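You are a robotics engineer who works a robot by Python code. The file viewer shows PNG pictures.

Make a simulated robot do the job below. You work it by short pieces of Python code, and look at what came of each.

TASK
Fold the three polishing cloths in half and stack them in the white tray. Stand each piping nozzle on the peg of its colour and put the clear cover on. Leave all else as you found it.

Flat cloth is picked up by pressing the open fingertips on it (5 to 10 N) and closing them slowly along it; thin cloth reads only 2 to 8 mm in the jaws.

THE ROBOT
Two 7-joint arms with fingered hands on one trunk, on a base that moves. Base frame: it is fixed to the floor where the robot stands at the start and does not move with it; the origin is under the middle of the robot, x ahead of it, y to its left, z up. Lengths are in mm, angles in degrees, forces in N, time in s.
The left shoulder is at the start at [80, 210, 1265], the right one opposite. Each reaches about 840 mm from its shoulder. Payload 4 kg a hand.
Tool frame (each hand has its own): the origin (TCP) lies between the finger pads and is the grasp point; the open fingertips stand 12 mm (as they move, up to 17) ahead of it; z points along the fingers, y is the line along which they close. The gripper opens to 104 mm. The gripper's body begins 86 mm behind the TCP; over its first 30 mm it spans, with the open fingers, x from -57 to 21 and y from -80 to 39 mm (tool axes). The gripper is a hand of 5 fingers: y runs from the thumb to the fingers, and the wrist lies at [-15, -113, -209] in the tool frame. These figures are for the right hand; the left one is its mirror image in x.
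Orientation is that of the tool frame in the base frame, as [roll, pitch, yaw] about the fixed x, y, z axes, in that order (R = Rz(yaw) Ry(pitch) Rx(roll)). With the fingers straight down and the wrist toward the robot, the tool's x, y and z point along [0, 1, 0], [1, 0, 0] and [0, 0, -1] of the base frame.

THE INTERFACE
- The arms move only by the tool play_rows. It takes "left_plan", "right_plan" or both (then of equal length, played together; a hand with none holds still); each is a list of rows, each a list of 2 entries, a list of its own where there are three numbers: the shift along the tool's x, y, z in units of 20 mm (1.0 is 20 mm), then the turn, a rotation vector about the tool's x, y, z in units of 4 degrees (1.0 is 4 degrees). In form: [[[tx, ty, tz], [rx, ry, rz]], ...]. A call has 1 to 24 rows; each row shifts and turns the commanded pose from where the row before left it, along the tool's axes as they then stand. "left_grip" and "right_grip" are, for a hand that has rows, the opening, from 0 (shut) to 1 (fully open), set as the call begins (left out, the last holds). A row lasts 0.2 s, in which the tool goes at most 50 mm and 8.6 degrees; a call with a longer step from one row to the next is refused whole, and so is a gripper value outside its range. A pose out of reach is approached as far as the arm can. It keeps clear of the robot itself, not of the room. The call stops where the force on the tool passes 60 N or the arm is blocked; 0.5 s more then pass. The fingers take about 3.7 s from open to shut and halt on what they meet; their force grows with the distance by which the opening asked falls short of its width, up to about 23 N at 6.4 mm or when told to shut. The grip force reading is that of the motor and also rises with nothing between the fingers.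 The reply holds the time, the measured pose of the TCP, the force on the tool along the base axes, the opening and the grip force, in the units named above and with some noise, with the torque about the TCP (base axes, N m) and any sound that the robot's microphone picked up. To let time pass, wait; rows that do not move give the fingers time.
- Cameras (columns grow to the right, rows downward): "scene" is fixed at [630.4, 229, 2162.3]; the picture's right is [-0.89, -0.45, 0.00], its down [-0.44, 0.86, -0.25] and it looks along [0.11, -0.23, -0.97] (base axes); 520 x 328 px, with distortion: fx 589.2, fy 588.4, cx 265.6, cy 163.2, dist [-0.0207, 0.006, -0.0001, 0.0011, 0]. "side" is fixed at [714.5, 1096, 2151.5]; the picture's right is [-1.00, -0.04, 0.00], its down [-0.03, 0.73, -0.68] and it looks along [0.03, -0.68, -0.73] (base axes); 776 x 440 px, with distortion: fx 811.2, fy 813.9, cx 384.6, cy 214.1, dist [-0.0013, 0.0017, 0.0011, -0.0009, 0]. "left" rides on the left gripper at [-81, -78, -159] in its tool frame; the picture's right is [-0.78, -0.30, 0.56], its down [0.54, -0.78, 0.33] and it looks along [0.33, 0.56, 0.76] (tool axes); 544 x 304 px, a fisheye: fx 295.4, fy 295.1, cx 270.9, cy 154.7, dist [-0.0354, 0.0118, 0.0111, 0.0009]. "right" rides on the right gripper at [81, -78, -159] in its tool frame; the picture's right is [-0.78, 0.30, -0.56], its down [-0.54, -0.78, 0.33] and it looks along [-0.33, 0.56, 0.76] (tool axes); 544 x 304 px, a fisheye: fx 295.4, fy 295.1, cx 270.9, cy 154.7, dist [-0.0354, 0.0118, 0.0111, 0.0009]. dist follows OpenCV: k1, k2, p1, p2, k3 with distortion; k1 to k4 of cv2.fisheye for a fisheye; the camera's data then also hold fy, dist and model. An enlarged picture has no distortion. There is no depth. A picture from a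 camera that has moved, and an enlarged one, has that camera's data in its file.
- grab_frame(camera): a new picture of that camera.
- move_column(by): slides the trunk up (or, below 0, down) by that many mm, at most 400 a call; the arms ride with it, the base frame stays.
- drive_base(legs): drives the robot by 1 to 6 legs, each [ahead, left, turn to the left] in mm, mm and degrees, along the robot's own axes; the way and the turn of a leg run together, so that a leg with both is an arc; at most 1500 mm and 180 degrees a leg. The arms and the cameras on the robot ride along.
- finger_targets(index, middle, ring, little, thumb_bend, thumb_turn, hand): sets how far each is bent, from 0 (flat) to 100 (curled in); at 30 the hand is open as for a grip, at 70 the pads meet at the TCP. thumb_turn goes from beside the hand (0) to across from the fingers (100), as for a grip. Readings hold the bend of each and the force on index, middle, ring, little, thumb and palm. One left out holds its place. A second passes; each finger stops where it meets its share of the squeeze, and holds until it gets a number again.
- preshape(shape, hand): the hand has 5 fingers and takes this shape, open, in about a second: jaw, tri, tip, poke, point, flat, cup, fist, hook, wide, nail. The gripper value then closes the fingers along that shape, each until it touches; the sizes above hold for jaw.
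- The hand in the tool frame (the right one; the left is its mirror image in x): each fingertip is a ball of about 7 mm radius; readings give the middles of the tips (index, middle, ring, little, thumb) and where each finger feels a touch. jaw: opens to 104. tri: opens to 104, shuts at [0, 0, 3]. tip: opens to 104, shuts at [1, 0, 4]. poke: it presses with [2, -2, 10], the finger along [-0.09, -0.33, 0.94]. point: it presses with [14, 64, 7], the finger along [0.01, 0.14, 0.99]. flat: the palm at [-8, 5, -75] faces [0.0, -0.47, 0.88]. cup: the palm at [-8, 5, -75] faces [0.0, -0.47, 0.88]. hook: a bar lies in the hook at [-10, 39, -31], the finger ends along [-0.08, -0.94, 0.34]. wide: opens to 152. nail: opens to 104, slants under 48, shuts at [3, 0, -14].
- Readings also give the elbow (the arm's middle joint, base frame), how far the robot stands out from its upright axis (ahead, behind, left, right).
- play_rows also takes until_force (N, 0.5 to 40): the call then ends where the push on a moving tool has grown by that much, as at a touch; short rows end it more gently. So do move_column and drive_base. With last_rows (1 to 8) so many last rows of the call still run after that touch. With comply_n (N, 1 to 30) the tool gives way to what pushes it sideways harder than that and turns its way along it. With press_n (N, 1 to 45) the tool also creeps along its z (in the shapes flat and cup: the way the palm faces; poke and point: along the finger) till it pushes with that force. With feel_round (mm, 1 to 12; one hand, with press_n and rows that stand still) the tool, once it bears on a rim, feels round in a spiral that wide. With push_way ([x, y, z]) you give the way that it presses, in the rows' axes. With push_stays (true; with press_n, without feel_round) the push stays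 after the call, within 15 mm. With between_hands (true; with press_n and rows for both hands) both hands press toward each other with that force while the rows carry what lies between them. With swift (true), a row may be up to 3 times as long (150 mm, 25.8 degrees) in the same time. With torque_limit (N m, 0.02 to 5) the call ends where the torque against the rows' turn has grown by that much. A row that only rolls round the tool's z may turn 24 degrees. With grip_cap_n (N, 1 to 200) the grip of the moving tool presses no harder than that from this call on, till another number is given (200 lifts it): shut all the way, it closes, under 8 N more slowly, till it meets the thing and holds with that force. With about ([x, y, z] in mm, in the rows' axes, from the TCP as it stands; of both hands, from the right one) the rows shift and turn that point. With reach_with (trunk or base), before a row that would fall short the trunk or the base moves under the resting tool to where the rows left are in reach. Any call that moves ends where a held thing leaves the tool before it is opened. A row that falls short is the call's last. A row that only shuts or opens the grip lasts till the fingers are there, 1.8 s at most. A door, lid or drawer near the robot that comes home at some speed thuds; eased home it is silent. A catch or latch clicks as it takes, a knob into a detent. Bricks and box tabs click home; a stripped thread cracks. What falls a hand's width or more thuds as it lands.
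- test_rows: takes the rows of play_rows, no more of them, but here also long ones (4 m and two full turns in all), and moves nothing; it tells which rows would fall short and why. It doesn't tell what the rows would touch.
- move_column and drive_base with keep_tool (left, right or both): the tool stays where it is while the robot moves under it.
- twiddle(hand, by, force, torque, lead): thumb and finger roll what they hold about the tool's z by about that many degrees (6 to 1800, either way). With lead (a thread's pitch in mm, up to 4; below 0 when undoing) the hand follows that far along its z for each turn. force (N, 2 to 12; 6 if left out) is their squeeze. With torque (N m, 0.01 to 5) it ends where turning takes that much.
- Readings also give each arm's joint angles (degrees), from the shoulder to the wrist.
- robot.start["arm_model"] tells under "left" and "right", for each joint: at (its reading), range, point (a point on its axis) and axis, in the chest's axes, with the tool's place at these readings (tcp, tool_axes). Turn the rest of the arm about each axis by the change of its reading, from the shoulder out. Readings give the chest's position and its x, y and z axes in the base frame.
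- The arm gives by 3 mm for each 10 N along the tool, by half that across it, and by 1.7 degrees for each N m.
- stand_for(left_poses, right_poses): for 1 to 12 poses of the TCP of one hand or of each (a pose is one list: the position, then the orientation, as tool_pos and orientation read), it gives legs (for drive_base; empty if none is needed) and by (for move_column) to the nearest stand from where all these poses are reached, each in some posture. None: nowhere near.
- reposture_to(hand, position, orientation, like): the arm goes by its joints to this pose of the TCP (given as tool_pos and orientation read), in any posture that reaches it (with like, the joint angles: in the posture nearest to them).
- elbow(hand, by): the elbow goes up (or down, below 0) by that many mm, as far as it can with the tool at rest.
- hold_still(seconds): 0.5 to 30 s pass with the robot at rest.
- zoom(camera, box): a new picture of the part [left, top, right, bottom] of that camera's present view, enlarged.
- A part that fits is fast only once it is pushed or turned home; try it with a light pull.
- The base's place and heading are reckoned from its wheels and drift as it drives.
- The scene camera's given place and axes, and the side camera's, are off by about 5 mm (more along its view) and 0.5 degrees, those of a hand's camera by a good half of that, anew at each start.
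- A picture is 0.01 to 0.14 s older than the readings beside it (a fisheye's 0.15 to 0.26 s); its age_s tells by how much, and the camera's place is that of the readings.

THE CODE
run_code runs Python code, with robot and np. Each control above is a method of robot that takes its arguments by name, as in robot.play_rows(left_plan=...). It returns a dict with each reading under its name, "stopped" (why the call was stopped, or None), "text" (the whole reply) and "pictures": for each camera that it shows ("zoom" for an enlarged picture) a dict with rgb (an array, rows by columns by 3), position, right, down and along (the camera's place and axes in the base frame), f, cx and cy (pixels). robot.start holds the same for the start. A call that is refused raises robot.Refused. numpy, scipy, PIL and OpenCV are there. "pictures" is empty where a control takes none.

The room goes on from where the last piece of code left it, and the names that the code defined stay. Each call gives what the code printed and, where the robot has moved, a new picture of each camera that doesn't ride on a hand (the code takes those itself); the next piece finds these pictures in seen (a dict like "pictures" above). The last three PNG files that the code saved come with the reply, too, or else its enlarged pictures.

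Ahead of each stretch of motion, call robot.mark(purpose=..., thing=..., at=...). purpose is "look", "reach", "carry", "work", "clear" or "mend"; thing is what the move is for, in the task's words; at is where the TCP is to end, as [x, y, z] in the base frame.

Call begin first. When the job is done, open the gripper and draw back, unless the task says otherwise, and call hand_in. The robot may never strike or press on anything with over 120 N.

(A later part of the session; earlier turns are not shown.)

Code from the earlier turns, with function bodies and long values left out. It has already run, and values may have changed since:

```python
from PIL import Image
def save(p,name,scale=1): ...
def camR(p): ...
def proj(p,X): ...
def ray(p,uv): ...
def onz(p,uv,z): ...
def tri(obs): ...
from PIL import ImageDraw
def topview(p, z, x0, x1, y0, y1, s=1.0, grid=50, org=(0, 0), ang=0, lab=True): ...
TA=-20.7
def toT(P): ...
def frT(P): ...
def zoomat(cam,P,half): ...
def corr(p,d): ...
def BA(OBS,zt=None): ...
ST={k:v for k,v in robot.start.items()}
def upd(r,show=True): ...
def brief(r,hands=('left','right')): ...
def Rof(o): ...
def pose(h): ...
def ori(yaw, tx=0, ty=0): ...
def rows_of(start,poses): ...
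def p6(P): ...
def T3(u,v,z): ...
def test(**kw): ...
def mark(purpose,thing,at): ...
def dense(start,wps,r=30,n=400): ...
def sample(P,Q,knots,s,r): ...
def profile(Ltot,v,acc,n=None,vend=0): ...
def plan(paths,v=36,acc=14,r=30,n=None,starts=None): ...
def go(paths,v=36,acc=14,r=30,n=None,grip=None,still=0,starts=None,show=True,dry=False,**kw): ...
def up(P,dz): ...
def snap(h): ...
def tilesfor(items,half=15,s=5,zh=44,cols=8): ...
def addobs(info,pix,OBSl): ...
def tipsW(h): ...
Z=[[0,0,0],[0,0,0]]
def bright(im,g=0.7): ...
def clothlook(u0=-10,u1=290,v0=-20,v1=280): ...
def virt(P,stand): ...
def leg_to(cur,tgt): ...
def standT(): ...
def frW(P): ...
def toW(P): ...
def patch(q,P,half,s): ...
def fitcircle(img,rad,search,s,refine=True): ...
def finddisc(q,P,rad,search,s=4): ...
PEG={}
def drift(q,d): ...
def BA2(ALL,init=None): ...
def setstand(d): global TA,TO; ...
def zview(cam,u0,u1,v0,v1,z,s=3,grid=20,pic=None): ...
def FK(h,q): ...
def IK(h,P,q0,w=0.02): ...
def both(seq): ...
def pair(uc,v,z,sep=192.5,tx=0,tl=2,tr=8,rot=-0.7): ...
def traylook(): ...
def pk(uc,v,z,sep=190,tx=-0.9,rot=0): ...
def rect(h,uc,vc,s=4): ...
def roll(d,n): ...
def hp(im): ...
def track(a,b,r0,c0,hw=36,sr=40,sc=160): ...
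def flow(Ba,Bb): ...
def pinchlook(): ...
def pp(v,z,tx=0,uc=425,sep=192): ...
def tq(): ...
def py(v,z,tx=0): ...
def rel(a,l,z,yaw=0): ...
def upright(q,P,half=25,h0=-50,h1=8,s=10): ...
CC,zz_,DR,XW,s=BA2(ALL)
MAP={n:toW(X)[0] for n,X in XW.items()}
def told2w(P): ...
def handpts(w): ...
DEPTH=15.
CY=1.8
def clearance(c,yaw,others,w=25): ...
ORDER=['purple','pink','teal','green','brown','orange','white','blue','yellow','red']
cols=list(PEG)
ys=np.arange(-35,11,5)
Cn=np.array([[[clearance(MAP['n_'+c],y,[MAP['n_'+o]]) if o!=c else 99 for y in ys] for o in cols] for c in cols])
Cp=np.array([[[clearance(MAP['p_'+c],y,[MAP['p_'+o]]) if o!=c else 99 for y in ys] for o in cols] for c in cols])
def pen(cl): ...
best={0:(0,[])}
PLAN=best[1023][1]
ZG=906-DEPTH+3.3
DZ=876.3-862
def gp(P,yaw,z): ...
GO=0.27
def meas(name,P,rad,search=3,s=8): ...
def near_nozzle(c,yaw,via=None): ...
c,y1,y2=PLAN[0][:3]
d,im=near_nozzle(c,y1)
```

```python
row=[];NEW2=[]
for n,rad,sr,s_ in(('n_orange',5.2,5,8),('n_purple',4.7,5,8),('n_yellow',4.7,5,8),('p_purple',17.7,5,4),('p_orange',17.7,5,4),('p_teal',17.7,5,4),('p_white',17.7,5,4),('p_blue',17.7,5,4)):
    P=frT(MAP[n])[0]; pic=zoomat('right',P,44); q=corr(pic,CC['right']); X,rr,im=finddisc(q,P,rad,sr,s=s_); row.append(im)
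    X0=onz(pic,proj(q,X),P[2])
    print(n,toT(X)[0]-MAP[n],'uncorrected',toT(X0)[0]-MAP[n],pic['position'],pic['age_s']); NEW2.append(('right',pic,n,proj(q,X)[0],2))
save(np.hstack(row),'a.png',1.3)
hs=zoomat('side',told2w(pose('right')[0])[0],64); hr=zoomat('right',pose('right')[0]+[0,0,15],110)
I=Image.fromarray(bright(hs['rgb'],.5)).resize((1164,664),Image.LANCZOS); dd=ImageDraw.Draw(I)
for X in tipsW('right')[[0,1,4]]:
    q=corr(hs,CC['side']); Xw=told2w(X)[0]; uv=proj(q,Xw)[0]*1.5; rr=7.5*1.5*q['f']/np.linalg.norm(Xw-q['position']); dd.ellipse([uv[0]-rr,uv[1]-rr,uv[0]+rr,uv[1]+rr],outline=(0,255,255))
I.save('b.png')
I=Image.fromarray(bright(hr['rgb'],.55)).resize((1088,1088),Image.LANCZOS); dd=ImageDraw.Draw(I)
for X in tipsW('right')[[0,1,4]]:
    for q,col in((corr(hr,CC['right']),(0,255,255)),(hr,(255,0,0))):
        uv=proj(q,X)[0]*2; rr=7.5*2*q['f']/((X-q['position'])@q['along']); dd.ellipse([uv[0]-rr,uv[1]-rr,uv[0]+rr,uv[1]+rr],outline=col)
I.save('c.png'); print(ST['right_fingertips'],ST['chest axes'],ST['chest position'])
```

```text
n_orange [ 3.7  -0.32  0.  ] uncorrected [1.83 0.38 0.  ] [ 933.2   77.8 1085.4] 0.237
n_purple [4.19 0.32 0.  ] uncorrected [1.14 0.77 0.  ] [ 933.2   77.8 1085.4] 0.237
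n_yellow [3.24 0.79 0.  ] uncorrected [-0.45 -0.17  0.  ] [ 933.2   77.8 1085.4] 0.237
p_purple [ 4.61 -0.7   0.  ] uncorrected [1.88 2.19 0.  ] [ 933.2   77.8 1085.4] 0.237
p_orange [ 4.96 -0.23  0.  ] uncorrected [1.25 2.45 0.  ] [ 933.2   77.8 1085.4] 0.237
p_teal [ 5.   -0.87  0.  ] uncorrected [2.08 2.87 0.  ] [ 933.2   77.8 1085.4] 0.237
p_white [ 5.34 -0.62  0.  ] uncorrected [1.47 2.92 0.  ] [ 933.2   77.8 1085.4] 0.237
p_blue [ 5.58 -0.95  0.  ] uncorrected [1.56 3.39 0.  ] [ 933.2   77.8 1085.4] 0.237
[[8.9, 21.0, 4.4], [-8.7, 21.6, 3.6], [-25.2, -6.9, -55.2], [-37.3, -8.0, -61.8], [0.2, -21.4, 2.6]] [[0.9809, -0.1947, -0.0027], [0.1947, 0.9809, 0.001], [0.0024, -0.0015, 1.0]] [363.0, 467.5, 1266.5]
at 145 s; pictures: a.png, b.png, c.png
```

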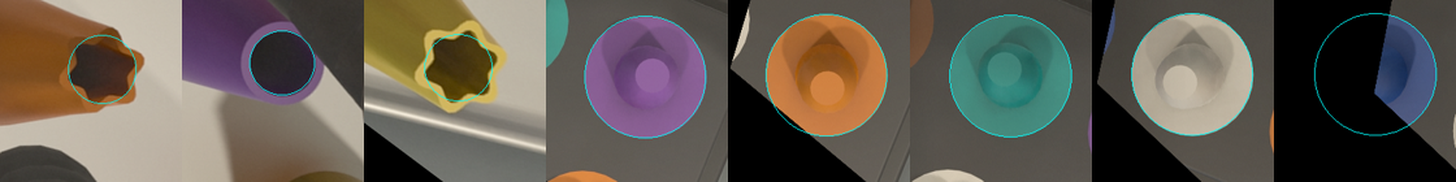

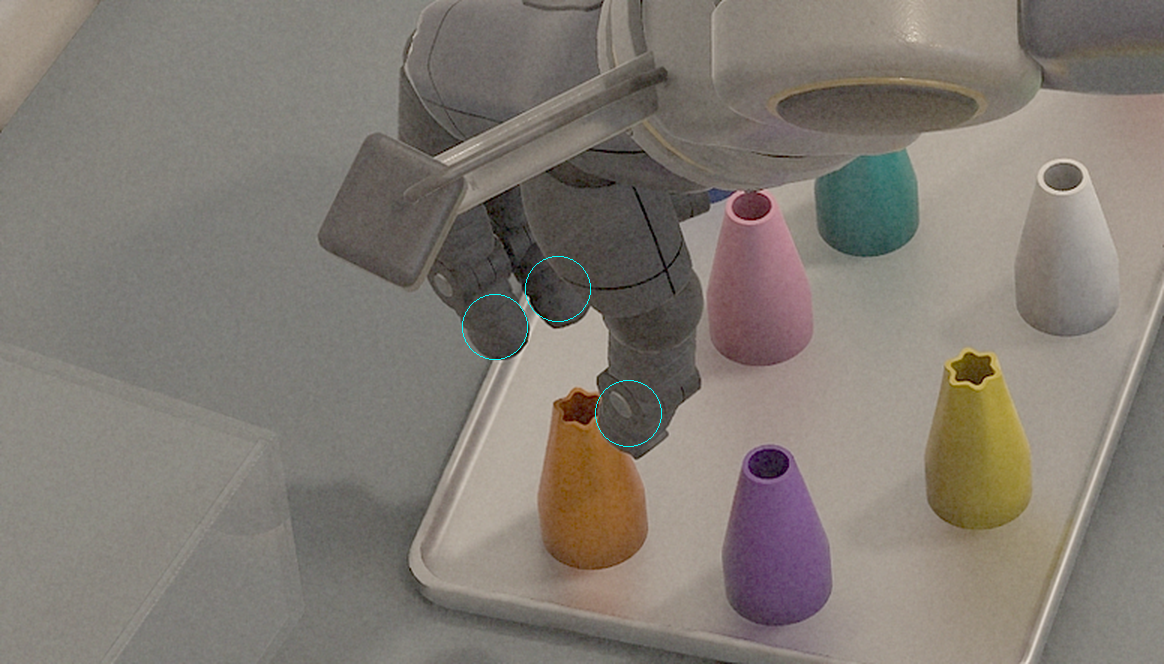

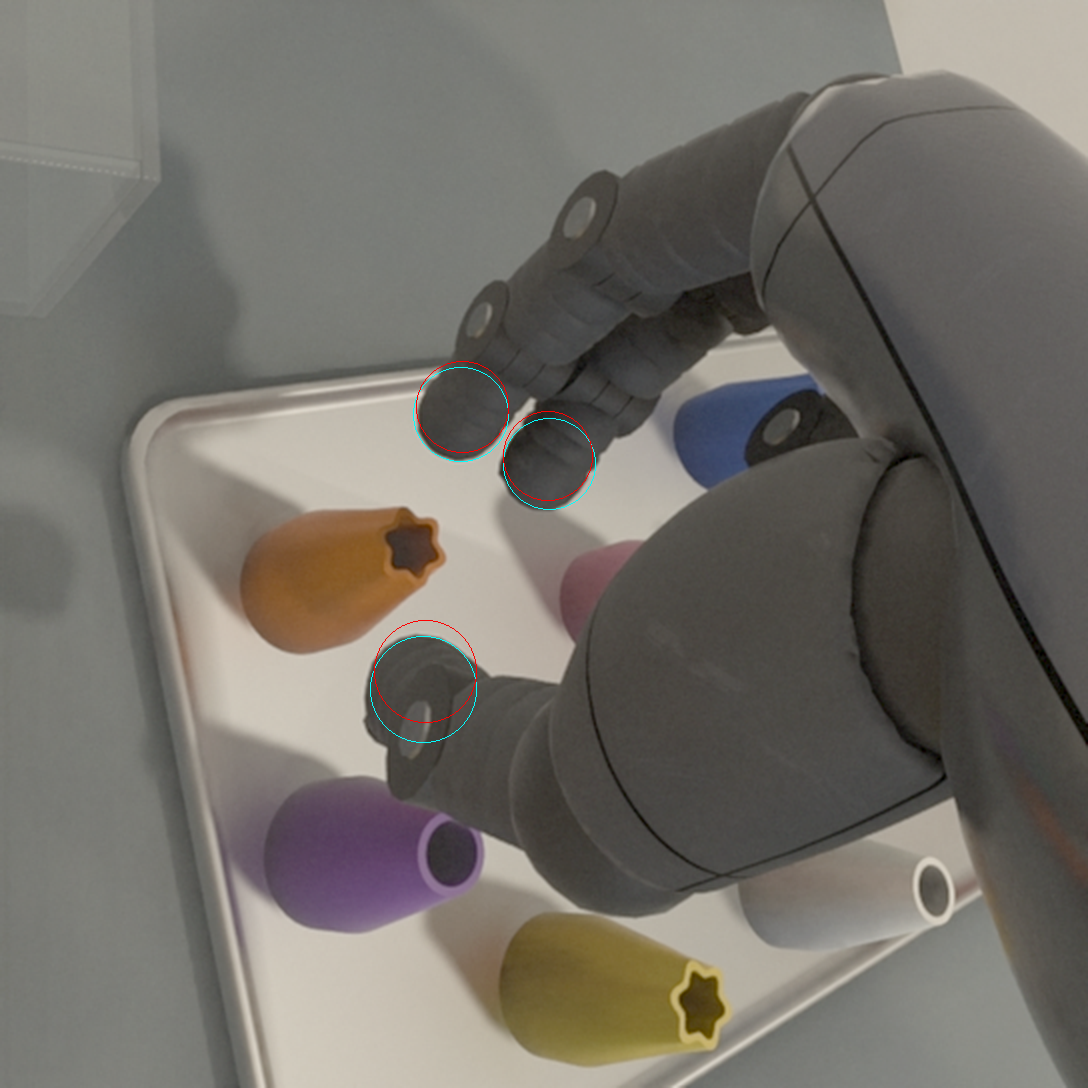

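```python
r=upd(robot.hold_still(seconds=0.5))
row=[];NEW2=[]
for n,rad,sr,s_ in(('n_orange',5.2,5,8),('n_purple',4.7,5,8),('n_yellow',4.7,5,8),('p_purple',17.7,5,4),('p_orange',17.7,5,4),('p_teal',17.7,5,4),('p_white',17.7,5,4)):
    P=frT(MAP[n])[0]; pic=zoomat('right',P,44); q=corr(pic,CC['right']); X,rr,im=finddisc(q,P,rad,sr,s=s_); row.append(im)
    print(n,toT(X)[0]-MAP[n],pic['position'],pic['age_s']); NEW2.append(('right',pic,n,proj(q,X)[0],2))
save(np.hstack(row),'a.png',1.3)
p,Q=pose('right'); print(p+Q.apply([81,-78,-159]),Q.inv().apply(pic['position']-p),Q.inv().apply(camR(pic)).round(3).tolist())
p0=np.array(robot.start['right_tool_pos']); Q0=Rof(robot.start['right_orientation']); pc=robot.start['pictures']['right']; print(Q0.inv().apply(pc['position']-p0),Q0.inv().apply(camR(pc)).round(3).tolist())
```

```text
t 145.1 stopped None base [359.3, 470.1, -11.5] chest [363.0, 467.6, 1266.5]
  left [839.1, 582.7, 1030.0] [179.8, 0.1, 79.3] F [0.9, -1.0, 0.9] w 23.9 g 0.1 ff [0.0, 0.0, 0.0, 0.0, 0.0, 0.1] elb [556.0, 498.0, 1025.0]
  right [916.1, -33.3, 926.4] [180.0, 0.3, 37.7] F [-0.3, -0.5, -0.4] w 28.3 g 0.0 ff [0.0, 0.0, 0.0, 0.0, 0.0, 0.0] elb [534.0, 20.0, 1125.0]
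n_orange [ 0.78 -0.33  0.  ] [ 933.    78.1 1085.4] 0.214
n_purple [1.17 0.05 0.  ] [ 933.    78.1 1085.4] 0.214
n_yellow [0.79 0.43 0.  ] [ 933.    78.1 1085.4] 0.214
p_purple [ 1.01 -0.34  0.  ] [ 933.    78.1 1085.4] 0.214
p_orange [ 1.23 -0.36  0.  ] [ 933.    78.1 1085.4] 0.214
p_teal [ 0.99 -0.57  0.  ] [ 933.    78.1 1085.4] 0.214
p_white [ 1.34 -0.64  0.  ] [ 933.    78.1 1085.4] 0.214
[ 933.15   78.46 1084.97] [  80.66  -77.81 -159.42] [[-0.777, 0.297, -0.555], [-0.535, -0.777, 0.332], [-0.333, 0.555, 0.763]]
[  80.61  -78.04 -159.32] [[-0.776, 0.297, -0.556], [-0.536, -0.776, 0.332], [-0.333, 0.556, 0.762]]
at 145 s; pictures: scene, side, a.png
```

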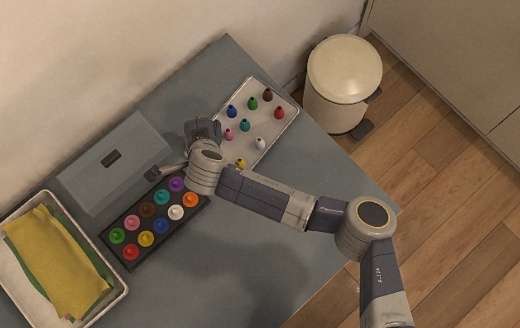

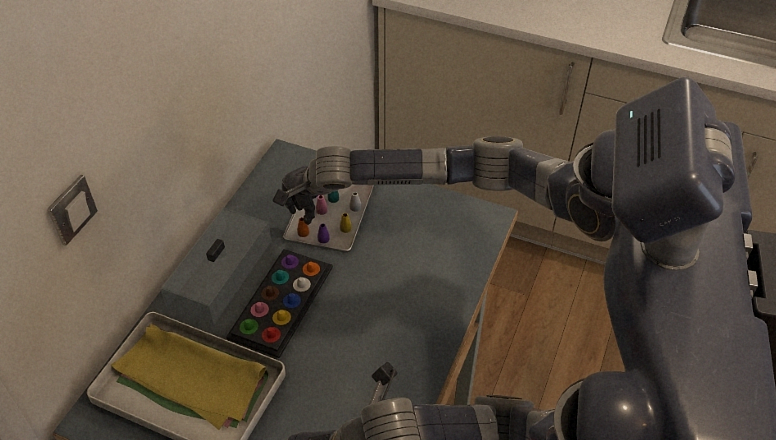

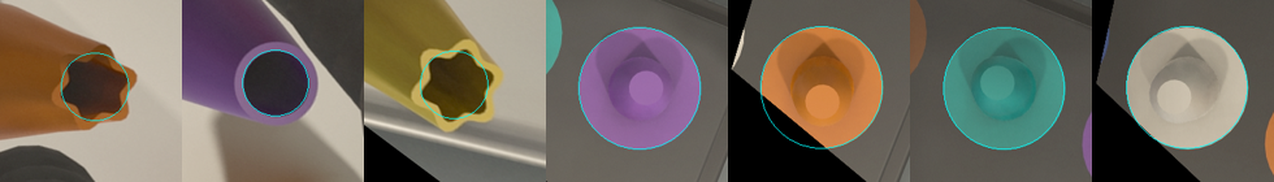

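```python
OFF=np.array([0.9,-0.3,0])
def grasp(c,yaw):
    G=gp(MAP['n_'+c]+OFF,yaw,ZG)
    r=go({'right':[G]},v=14,acc=8,show=False)
    r=upd(robot.play_rows(right_plan=[Z],right_grip=0.0,grip_cap_n=5),False); brief(r,('right',)); print(r['right_fingertips'],pose('right')[0]-G[0])
    return r
r=grasp(c,y1)
save(bright(zoomat('right',pose('right')[0]-[0,0,10],80)['rgb']),'b.png',1.5)
print(r['text'])
```

```text
t 148.1 stopped None base [359.4, 470.1, -11.5] chest [362.8, 467.8, 1266.5]
  right [916.8, -33.4, 894.6] [-180.0, -0.3, 37.7] F [0.0, 0.7, 1.2] w 12.2 g 4.4 ff [1.0, 2.4, 0.0, 0.0, 3.1, 0.0] elb [532.0, 28.0, 1112.0]
[[9.2, 9.9, 4.0], [-8.2, 12.2, 4.1], [-24.4, -8.3, -58.9], [-36.2, -7.1, -65.3], [0.7, -15.9, 3.1]] [0.17 0.22 0.3 ]
time_s: 148.1
left_tool_pos: [839.0, 582.9, 1030.0]
left_orientation: [179.8, 0.1, 79.3]
left_force: [0.8, -1.0, 0.9]
left_mean force: [0.9, -0.95, 0.92]
left_ft_torque: [0.14, 0.2, -0.07]
left_width: 23.9
left_grasp_force: 0.0
left_shape: tri
left_bend: [61.0, 60.0, 95.0, 96.0, 61.0, 100.0]
left_finger forces: [0.1, 0.1, 0.0, 0.0, 0.0, 0.0]
left_fingertips: [[-8.7, 18.9, 4.2], [8.8, 18.6, 3.7], [25.3, -7.0, -55.9], [36.3, -7.8, -61.1], [-0.6, -18.2, 2.9]]
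left_joint angles: [-48.0, 38.3, 60.4, 122.8, -22.7, -102.4, -30.1]
left_elbow: [556.0, 498.0, 1025.0]
right_tool_pos: [916.8, -33.4, 894.6]
right_orientation: [-180.0, -0.3, 37.7]
right_force: [0.0, 0.7, 1.2]
right_mean force: [0.05, 0.73, 0.66]
right_ft_torque: [-0.17, 0.07, 0.0]
right_width: 12.2
right_grasp_force: 4.4
right_shape: tri
right_bend: [68.0, 66.0, 98.0, 99.0, 64.0, 100.0]
right_finger forces: [1.0, 2.4, 0.0, 0.0, 3.1, 0.0]
right_fingertips: [[9.2, 9.9, 4.0], [-8.2, 12.2, 4.1], [-24.4, -8.3, -58.9], [-36.2, -7.1, -65.3], [0.7, -15.9, 3.1]]
right_touch: [[4.7, 5.6, 5.9], [-4.4, 7.8, 7.9], -, -, [1.2, -10.2, 4.0]]
right_joint angles: [43.0, 60.0, -73.9, 58.2, 24.7, -65.6, 61.0]
right_elbow: [532.0, 28.0, 1112.0]
right joints allow a turn about the tool's z of: [60.0, -90.0]
trunk travel left (down, up): [-641.0, 199.0]
robot x, y, heading: [359.4, 470.1, -11.5]
stands out: [690.0, 270.0, 300.0, 470.0]
chest position: [362.8, 467.8, 1266.5]
chest axes: [[0.9809, -0.1947, -0.0025], [0.1947, 0.9809, 0.0009], [0.0023, -0.0013, 1.0]]
at 148 s; pictures: scene, side, b.png
```

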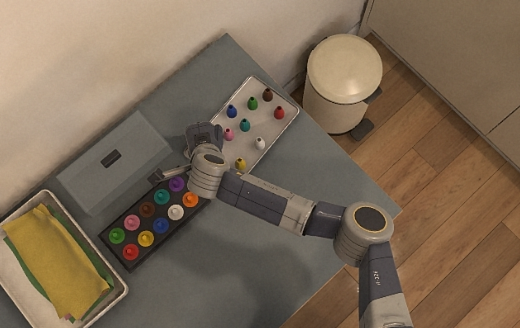

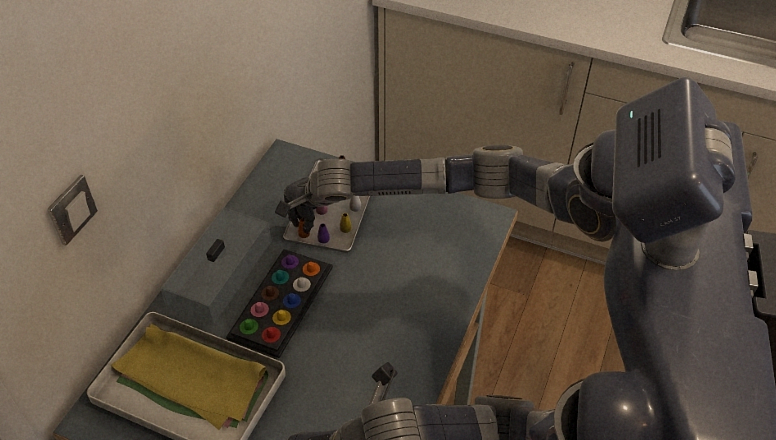

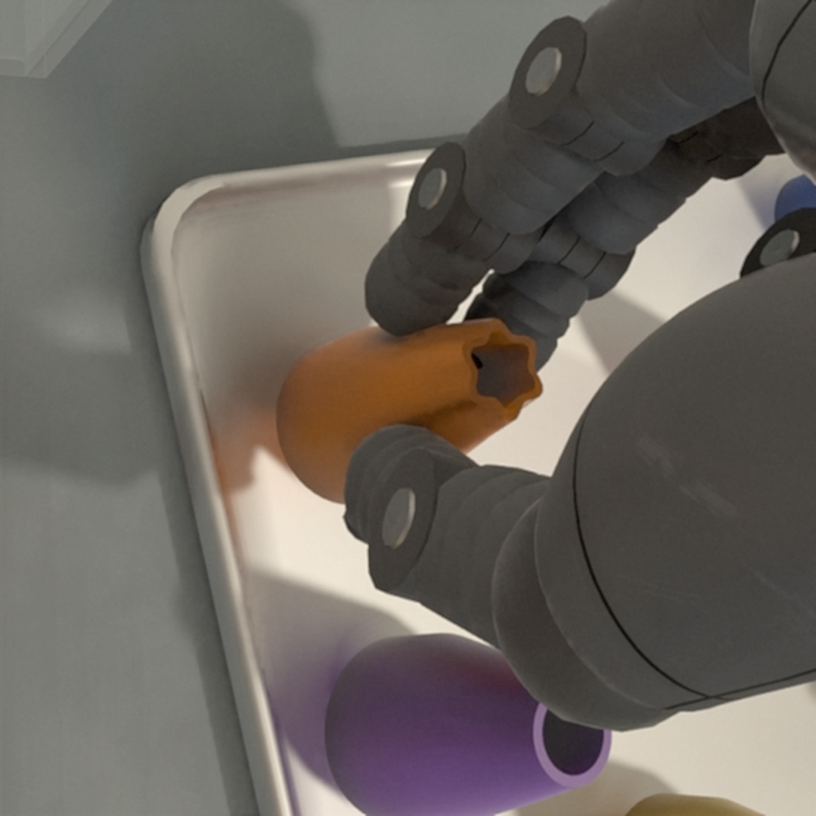

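```python
def inhand():
    p,Q=pose('right'); pic=zoomat('right',p-[0,0,8],60); q=corr(pic,CC['right'])
    Xt,rt,it=finddisc(q,p+Q.apply([0,0,ZG-906]),5.0,5,s=8)
    Xb,rb,ib=finddisc(q,p+Q.apply([0,0,ZG-862]),12.5,7,s=6)
    return Q.inv().apply(Xt-p),Q.inv().apply(Xb-p),np.hstack([it,ib,np.array(Image.fromarray(bright(pic['rgb'])).resize((140,140)))]),pic
def carry(c,yaw,zc):
    G=gp(MAP['p_'+c]+OFF,yaw,ZG+DZ); G=(G[0]+G[1].apply([0,CY-HY,0]),G[1]); mark('carry',c+' piping nozzle',G[0])
    p,Q=pose('right'); a=(np.array([p[0],p[1],zc]),Q); b=(np.array([G[0][0],G[0][1],zc]),G[1]); H=up(G,25)
    r=go({'right':[a,b,H]},v=40,acc=13,r=16,still=2,show=False)
    t,b_,im,pic=inhand(); p,Q=pose('right')
    print(c,'top',t,'foot',b_,'foot minus peg',toT(p+Q.apply(b_))[0][:2]-(MAP['p_'+c]+OFF)[:2],'w',ST['right_width'],ST['right_finger forces'],r['stopped'])
    return G,t,b_,im,pic
HY=-0.5
G,t,b_,im,pic=carry(c,y2,958)
save(im,'a.png',3); save(bright(zoomat('right',pose('right')[0]-[0,0,20],80)['rgb']),'b.png',1.5)
save(bright(zoomat('side',XW['p_'+c]+[0,0,25],64)['rgb']),'c.png',1.3)
```

```text
orange top [ -0.47  -0.87 -11.7 ] foot [-0.74 -1.33 32.3 ] foot minus peg [-0.91 -0.67] w 11.5 [1.7, 3.4, 0.0, 0.1, 4.7, 0.0] None
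at 151 s; pictures: scene, side, a.png, b.png, c.png
```

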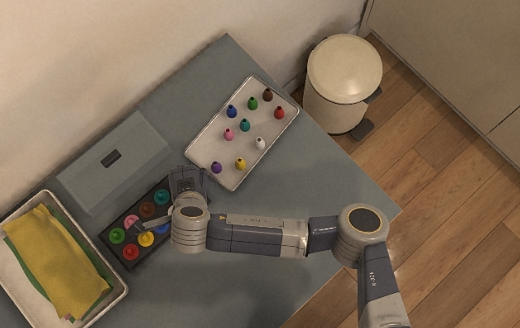

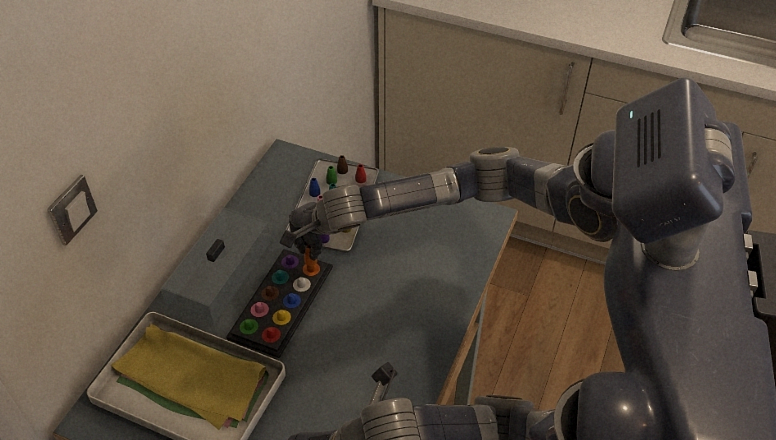

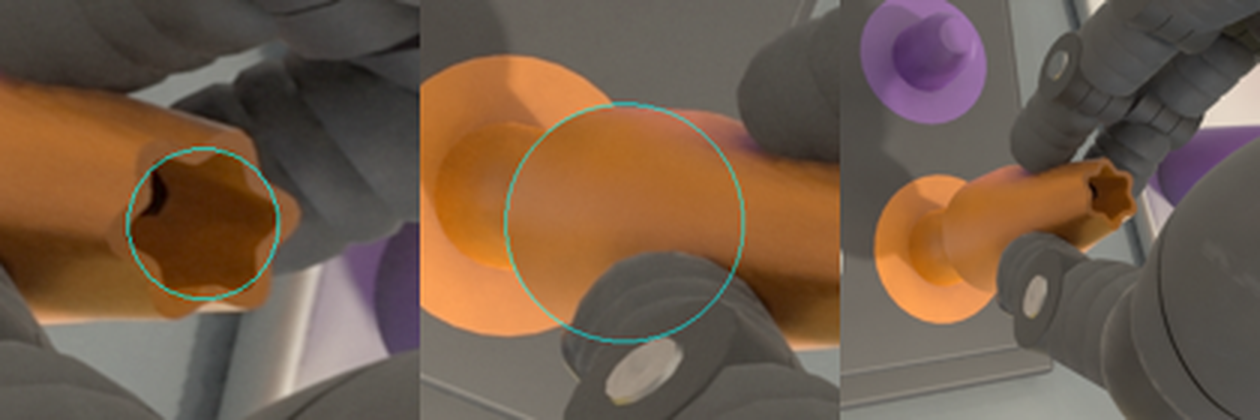

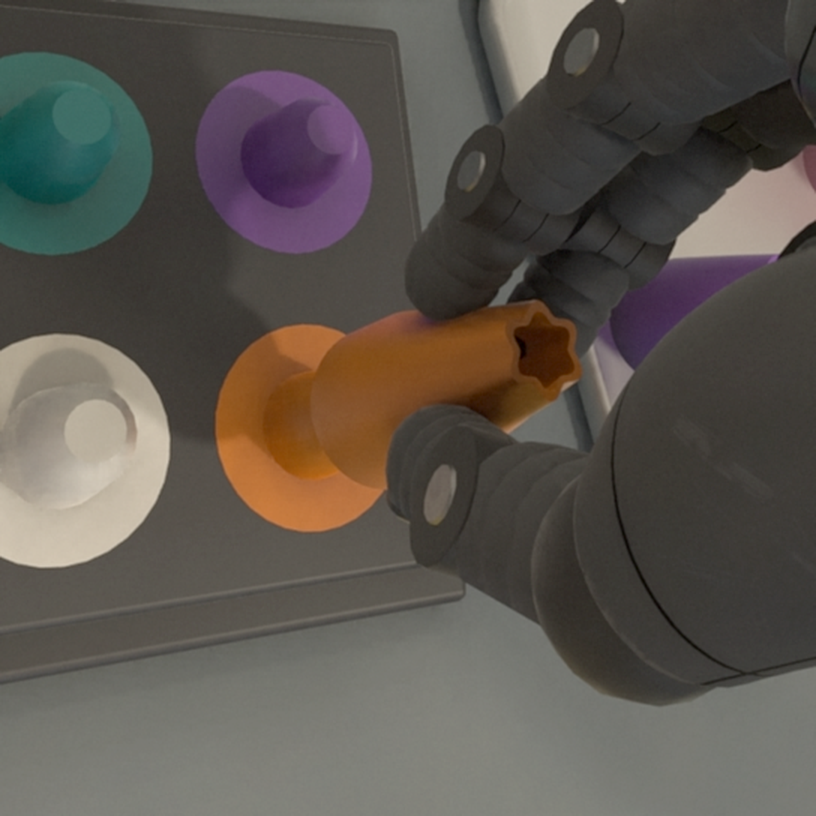

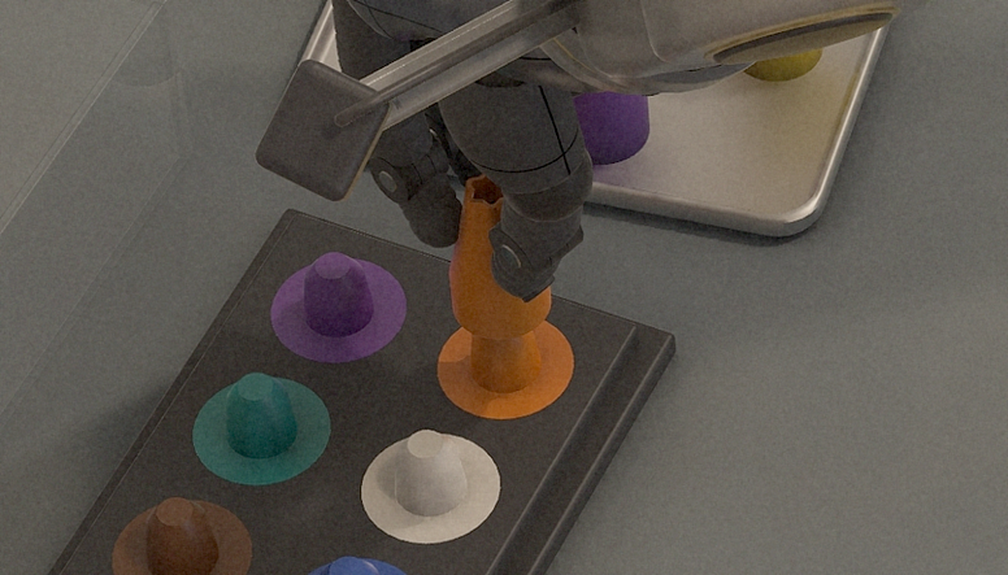

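```python
brief(ST,('right',)); print(ST['right_fingertips'])
pic=snap('right'); 
Image.fromarray(bright(pic['rgb'])).resize((1088,608)).save('/tmp/a.png')
t,b_,im,pc=inhand(); p,Q=pose('right'); print(t,b_, toT(p+Q.apply(b_))[0][:2]-(MAP['p_orange']+OFF)[:2], p-G[0])
Image.fromarray(bright(pc['rgb'])).save('/tmp/b.png')
```

```text
t 150.5 stopped None base [359.4, 470.0, -11.5] chest [363.0, 467.9, 1266.3]
  right [892.6, 71.7, 933.3] [-180.0, 0.2, 37.7] F [0.5, -0.5, 0.4] w 11.5 g 4.7 ff [1.7, 3.4, 0.0, 0.1, 4.7, 0.0] elb [536.0, 32.0, 1110.0]
[[9.2, 9.9, 4.0], [-8.8, 11.3, 4.1], [-25.2, -5.1, -64.1], [-35.4, -6.3, -69.7], [0.4, -14.9, 3.0]]
[ -0.47  -0.87 -11.7 ] [-0.74 -1.33 32.3 ] [-0.91 -0.67] [ 0.08 -0.41 24.7 ]
at 151 s; pictures: a.png, b.png
```

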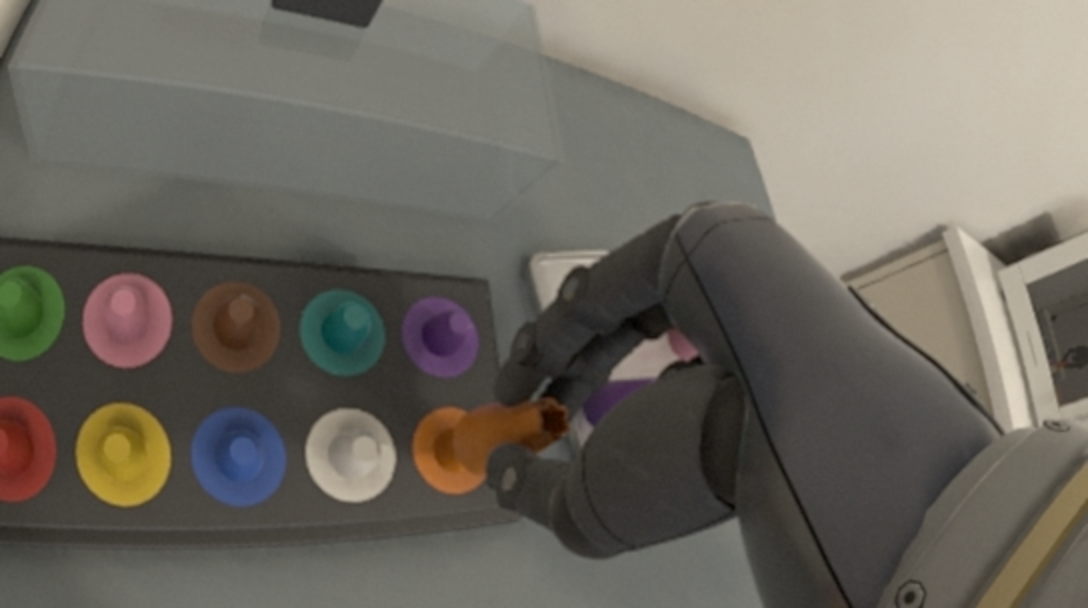

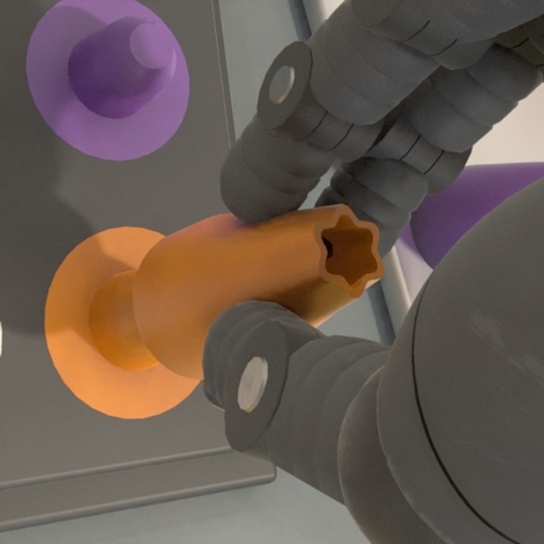

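```python
def lower(c,G,b_,dz=0.3):
    p,Q=pose('right'); foot=p+Q.apply(b_); e=T3(*(MAP['p_'+c]+OFF)[:2],0)[:2]-foot[:2]
    tgt=(np.array([p[0]+e[0],p[1]+e[1],G[0][2]+dz]),G[1])
    r=go({'right':[(np.array([tgt[0][0],tgt[0][1],p[2]-6]),G[1]),tgt]},v=10,acc=6,r=3,show=False)
    brief(r,('right',)); print('off',pose('right')[0]-tgt[0])
    return tgt
tg=lower('orange',G,b_)
t,b2,im,pc=inhand(); print(t,b2)
Image.fromarray(bright(pc['rgb'])).save('/tmp/b.png')
```

```text
t 152.0 stopped None base [359.4, 470.1, -11.5] chest [362.9, 467.8, 1266.3]
  right [893.8, 72.0, 908.7] [-180.0, -0.3, 37.7] F [-0.4, 0.4, 1.8] w 10.5 g 4.9 ff [1.2, 3.5, 0.0, 0.0, 4.4, 0.0] elb [532.0, 38.0, 1099.0]
off [ 0.1   0.02 -0.2 ]
[ -0.23  -0.68 -11.7 ] [ 4.82 -2.47 32.33]
at 152 s; pictures: scene, side, b.png
```

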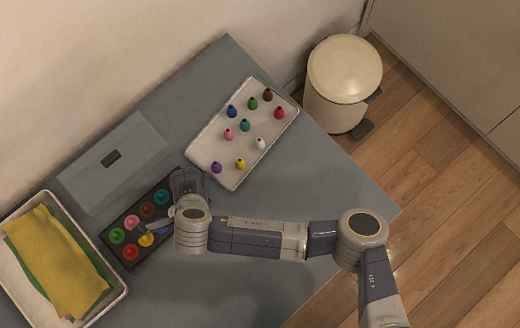

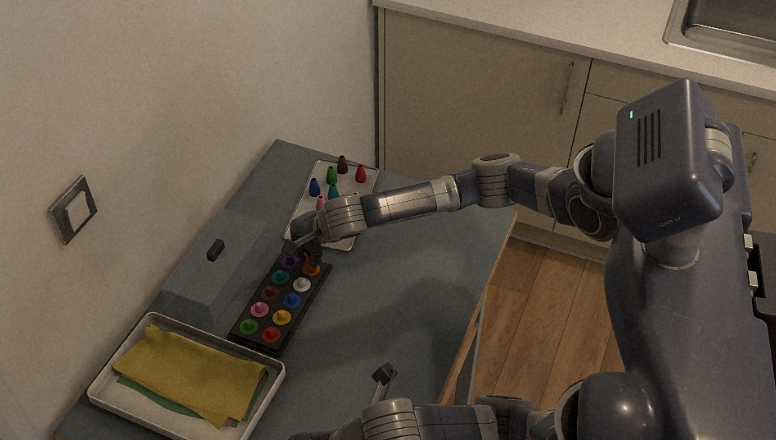

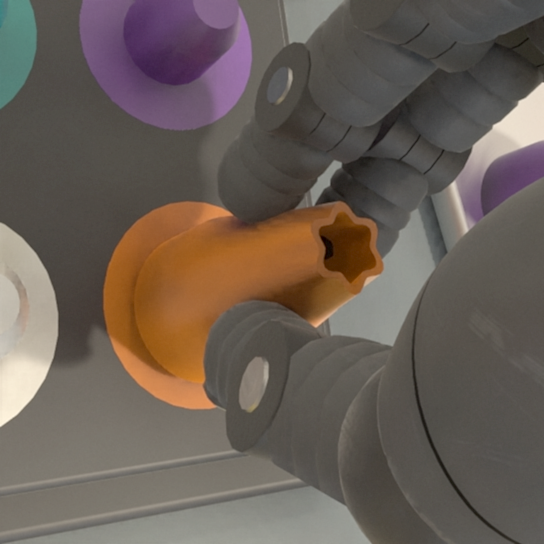

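```python
CY=0.6
def release(c,dz=32):
    P=pose('right'); mark('clear',c+' piping nozzle',up(P,dz)[0])
    r=upd(robot.play_rows(right_plan=[Z],right_grip=GO),False); w=ST['right_width']
    r=go({'right':[up(P,dz)]},v=22,acc=10,show=False); print('released',w,ST['right_width'],r['stopped'])
def reach(c,yaw,zv=946):
    G=gp(MAP['n_'+c]+OFF,yaw,ZG); mark('reach',c+' piping nozzle',G[0])
    p,Q=pose('right'); H=up(G,30)
    d=H[0][:2]-p[:2]; L=np.linalg.norm(d); k=max(0.5,1-30/L)
    via=(np.array([*(p[:2]+k*d),zv]),G[1])
    r=go({'right':[via,H]},v=44,acc=15,r=25,still=2,show=False)
    X,im=meas(c,T3(*MAP['n_'+c][:2],906),4.7); d=toT(X)[0][:2]-(MAP['n_'+c]+OFF)[:2]
    print(c,'seen minus map',d,'hand off',(pose('right')[0]-H[0]),'w',ST['right_width'],r['stopped'])
    return d,im
release('orange')
d,im=reach('yellow',-20)
pic=snap('right'); Image.fromarray(bright(pic['rgb'])).resize((1088,608)).save('/tmp/a.png')
save(im,'/tmp/b.png',2)
```

```text
released 27.1 27.1 None
yellow seen minus map [0.08 0.27] hand off [ 0.36  0.01 -0.1 ] w 27.1 None
at 157 s; pictures: scene, side, a.png, b.png
```

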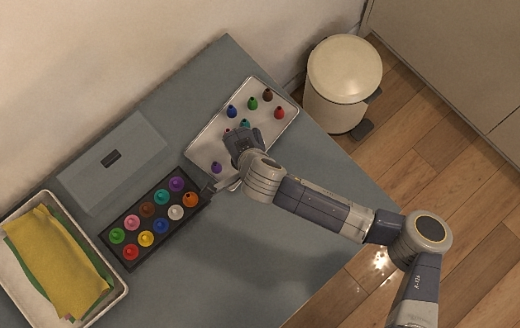

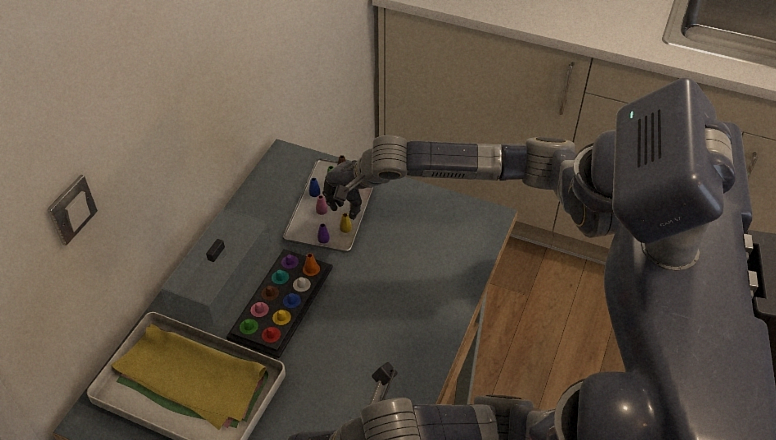

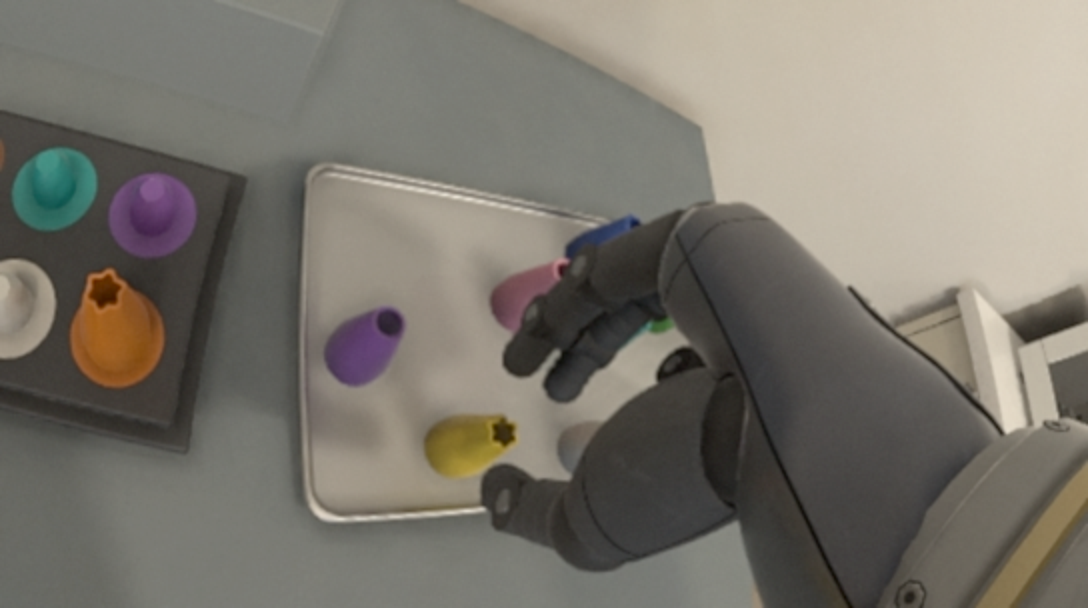

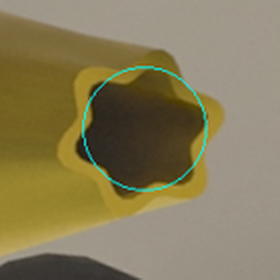

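```python
HY=-1.0
grasp('yellow',-20)
assert 8<ST['right_width']<16
G,t,b_,im,pc=carry('yellow',-20,968)
Image.fromarray(bright(pc['rgb'])).save('/tmp/b.png'); save(im,'/tmp/a.png',2)
```

```text
t 159.5 stopped None base [359.3, 470.1, -11.5] chest [362.3, 467.6, 1265.6]
  right [828.5, -48.6, 895.7] [-179.9, 0.2, 47.6] F [0.2, 0.0, 2.5] w 9.7 g 4.2 ff [1.5, 2.6, 0.1, 0.0, 4.1, 0.1] elb [433.0, 5.0, 1092.0]
[[8.9, 11.3, 4.2], [-8.4, 12.1, 4.3], [-24.7, -7.2, -60.3], [-36.0, -7.1, -65.2], [-0.1, -15.3, 2.6]] [ 0.36 -0.19  1.4 ]
yellow top [  0.95  -0.59 -11.7 ] foot [ 1.35 -1.35 32.3 ] foot minus peg [-1.63  1.7 ] w 10.3 [2.4, 3.2, 0.0, 0.0, 4.8, 0.1] None
at 163 s; pictures: scene, side, b.png, a.png
```

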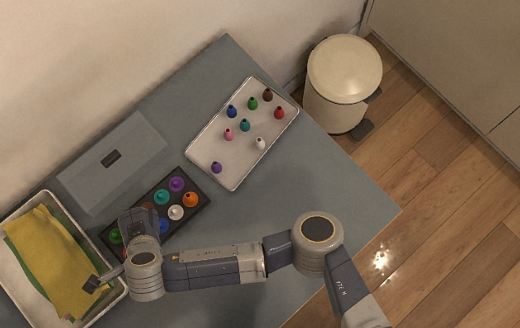

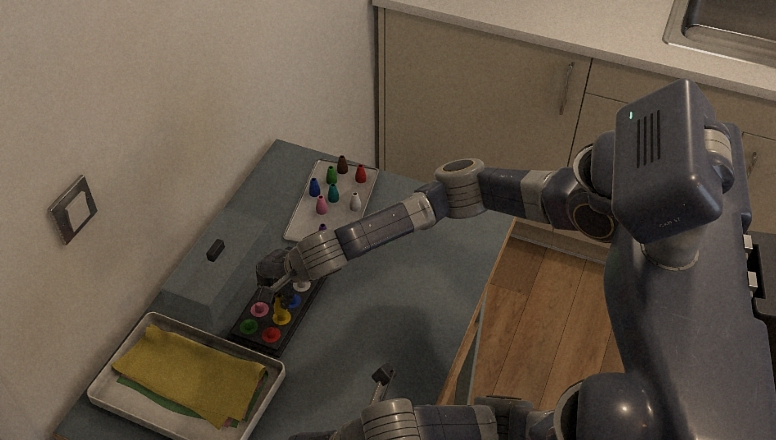

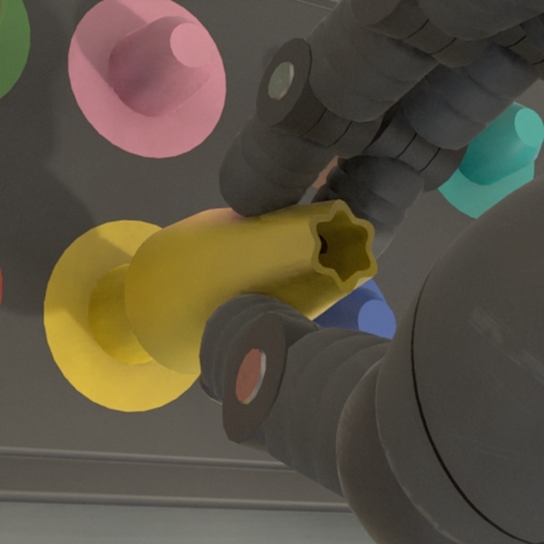

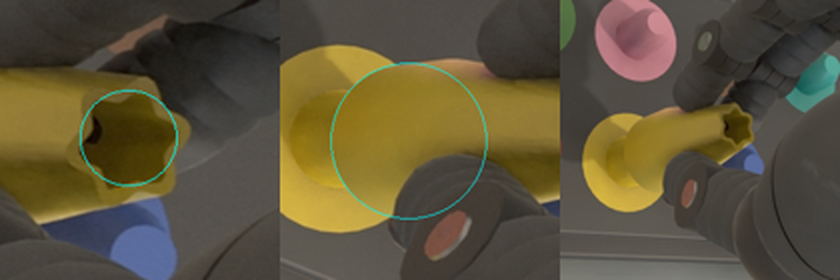

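```python
def lower(c,G,b_,dz=0.8,k=0.7):
    p,Q=pose('right'); foot=p+Q.apply(b_); e=k*(T3(*(MAP['p_'+c]+OFF)[:2],0)[:2]-foot[:2])
    tgt=(np.array([p[0]+e[0],p[1]+e[1],G[0][2]+dz]),G[1])
    r=go({'right':[(np.array([tgt[0][0],tgt[0][1],p[2]-6]),G[1]),tgt]},v=10,acc=6,r=3,show=False)
    brief(r,('right',)); print('off',pose('right')[0]-tgt[0])
    return tgt
tg=lower('yellow',G,b_)
assert ST['right_force'][2]<6
pc=zoomat('right',pose('right')[0]-[0,0,8],60); Image.fromarray(bright(pc['rgb'])).save('/tmp/c.png')
release('yellow')
d,im=reach('blue',-30)
pic=snap('right'); Image.fromarray(bright(pic['rgb'])).resize((1088,608)).save('/tmp/a.png')
save(im,'/tmp/b.png',2)
```

```text
t 163.9 stopped None base [359.4, 470.1, -11.5] chest [363.3, 468.2, 1265.2]
  right [940.5, 190.9, 909.2] [-179.8, 0.1, 47.5] F [0.3, -0.7, 0.6] w 10.3 g 4.6 ff [2.5, 3.2, 0.0, 0.0, 4.7, 0.0] elb [599.0, 84.0, 1114.0]
off [ 0.7   0.13 -0.2 ]
released 26.9 26.9 None
blue seen minus map [ 0.17 -0.45] hand off [ 0.22 -0.22  0.7 ] w 26.9 None
at 171 s; pictures: scene, side, c.png, a.png, b.png
```

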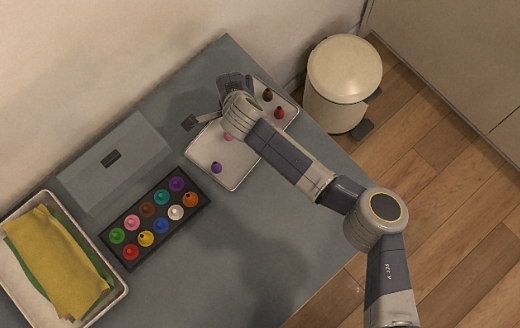

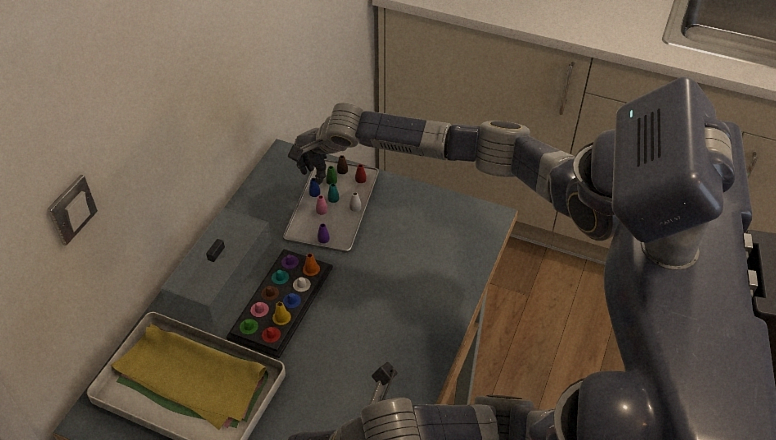

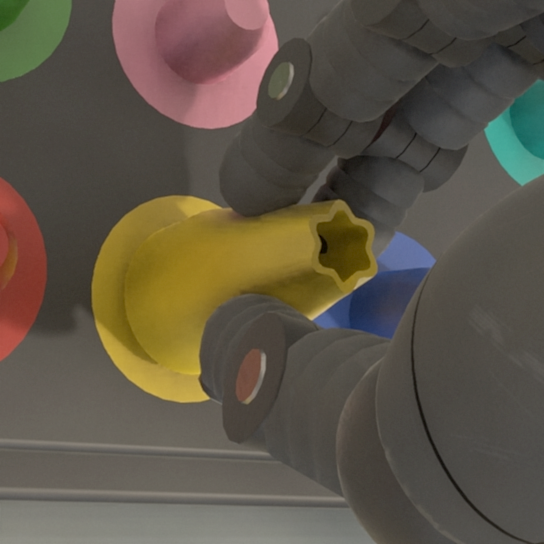

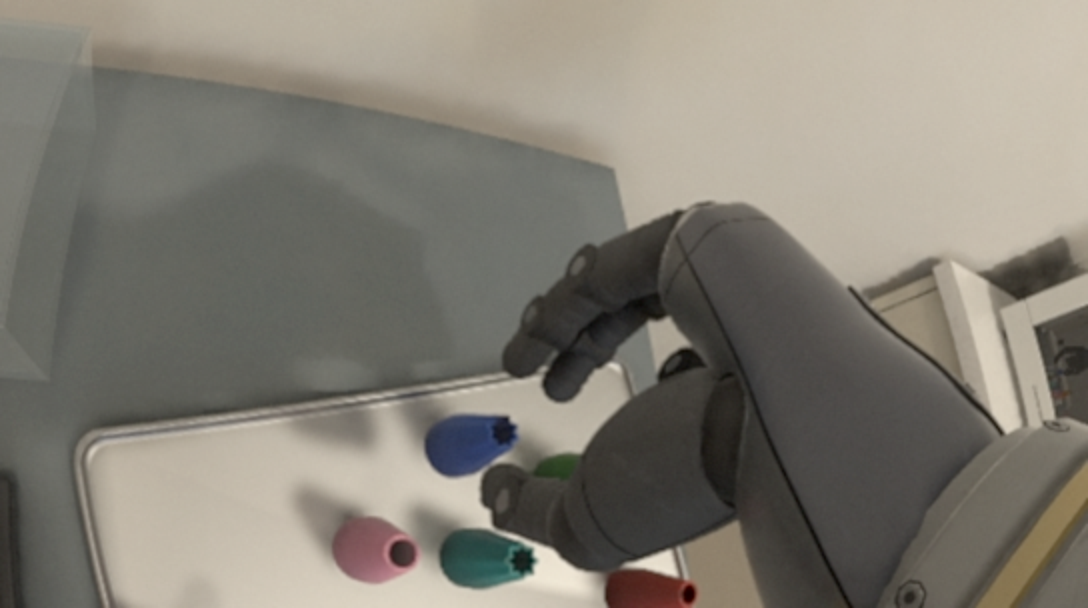

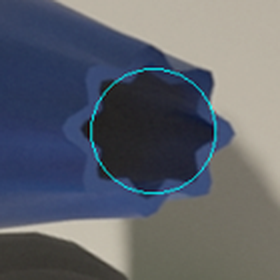

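```python
grasp('blue',-30)
assert 8<ST['right_width']<16
G,t,b_,im,pc=carry('blue',-30,968)
Image.fromarray(bright(pc['rgb'])).save('/tmp/b.png'); save(im,'/tmp/a.png',2)
```

```text
t 173.6 stopped None base [359.4, 470.1, -11.5] chest [362.9, 467.4, 1266.7]
  right [901.2, -152.1, 894.6] [180.0, 0.0, 37.4] F [1.1, 0.2, 1.9] w 9.4 g 3.6 ff [1.5, 2.9, 0.0, 0.0, 3.9, 0.0] elb [530.0, 12.0, 1136.0]
[[9.0, 10.3, 4.1], [-8.7, 11.9, 4.0], [-24.0, -6.7, -59.4], [-35.8, -7.6, -65.9], [0.2, -16.1, 3.5]] [-0.18 -0.02  0.3 ]
blue top [ -1.89  -0.83 -11.7 ] foot [-1.7  -1.07 32.3 ] foot minus peg [-1.57 -1.5 ] w 9.7 [2.1, 3.8, 0.0, 0.1, 4.7, 0.0] None
at 178 s; pictures: scene, side, b.png, a.png
```

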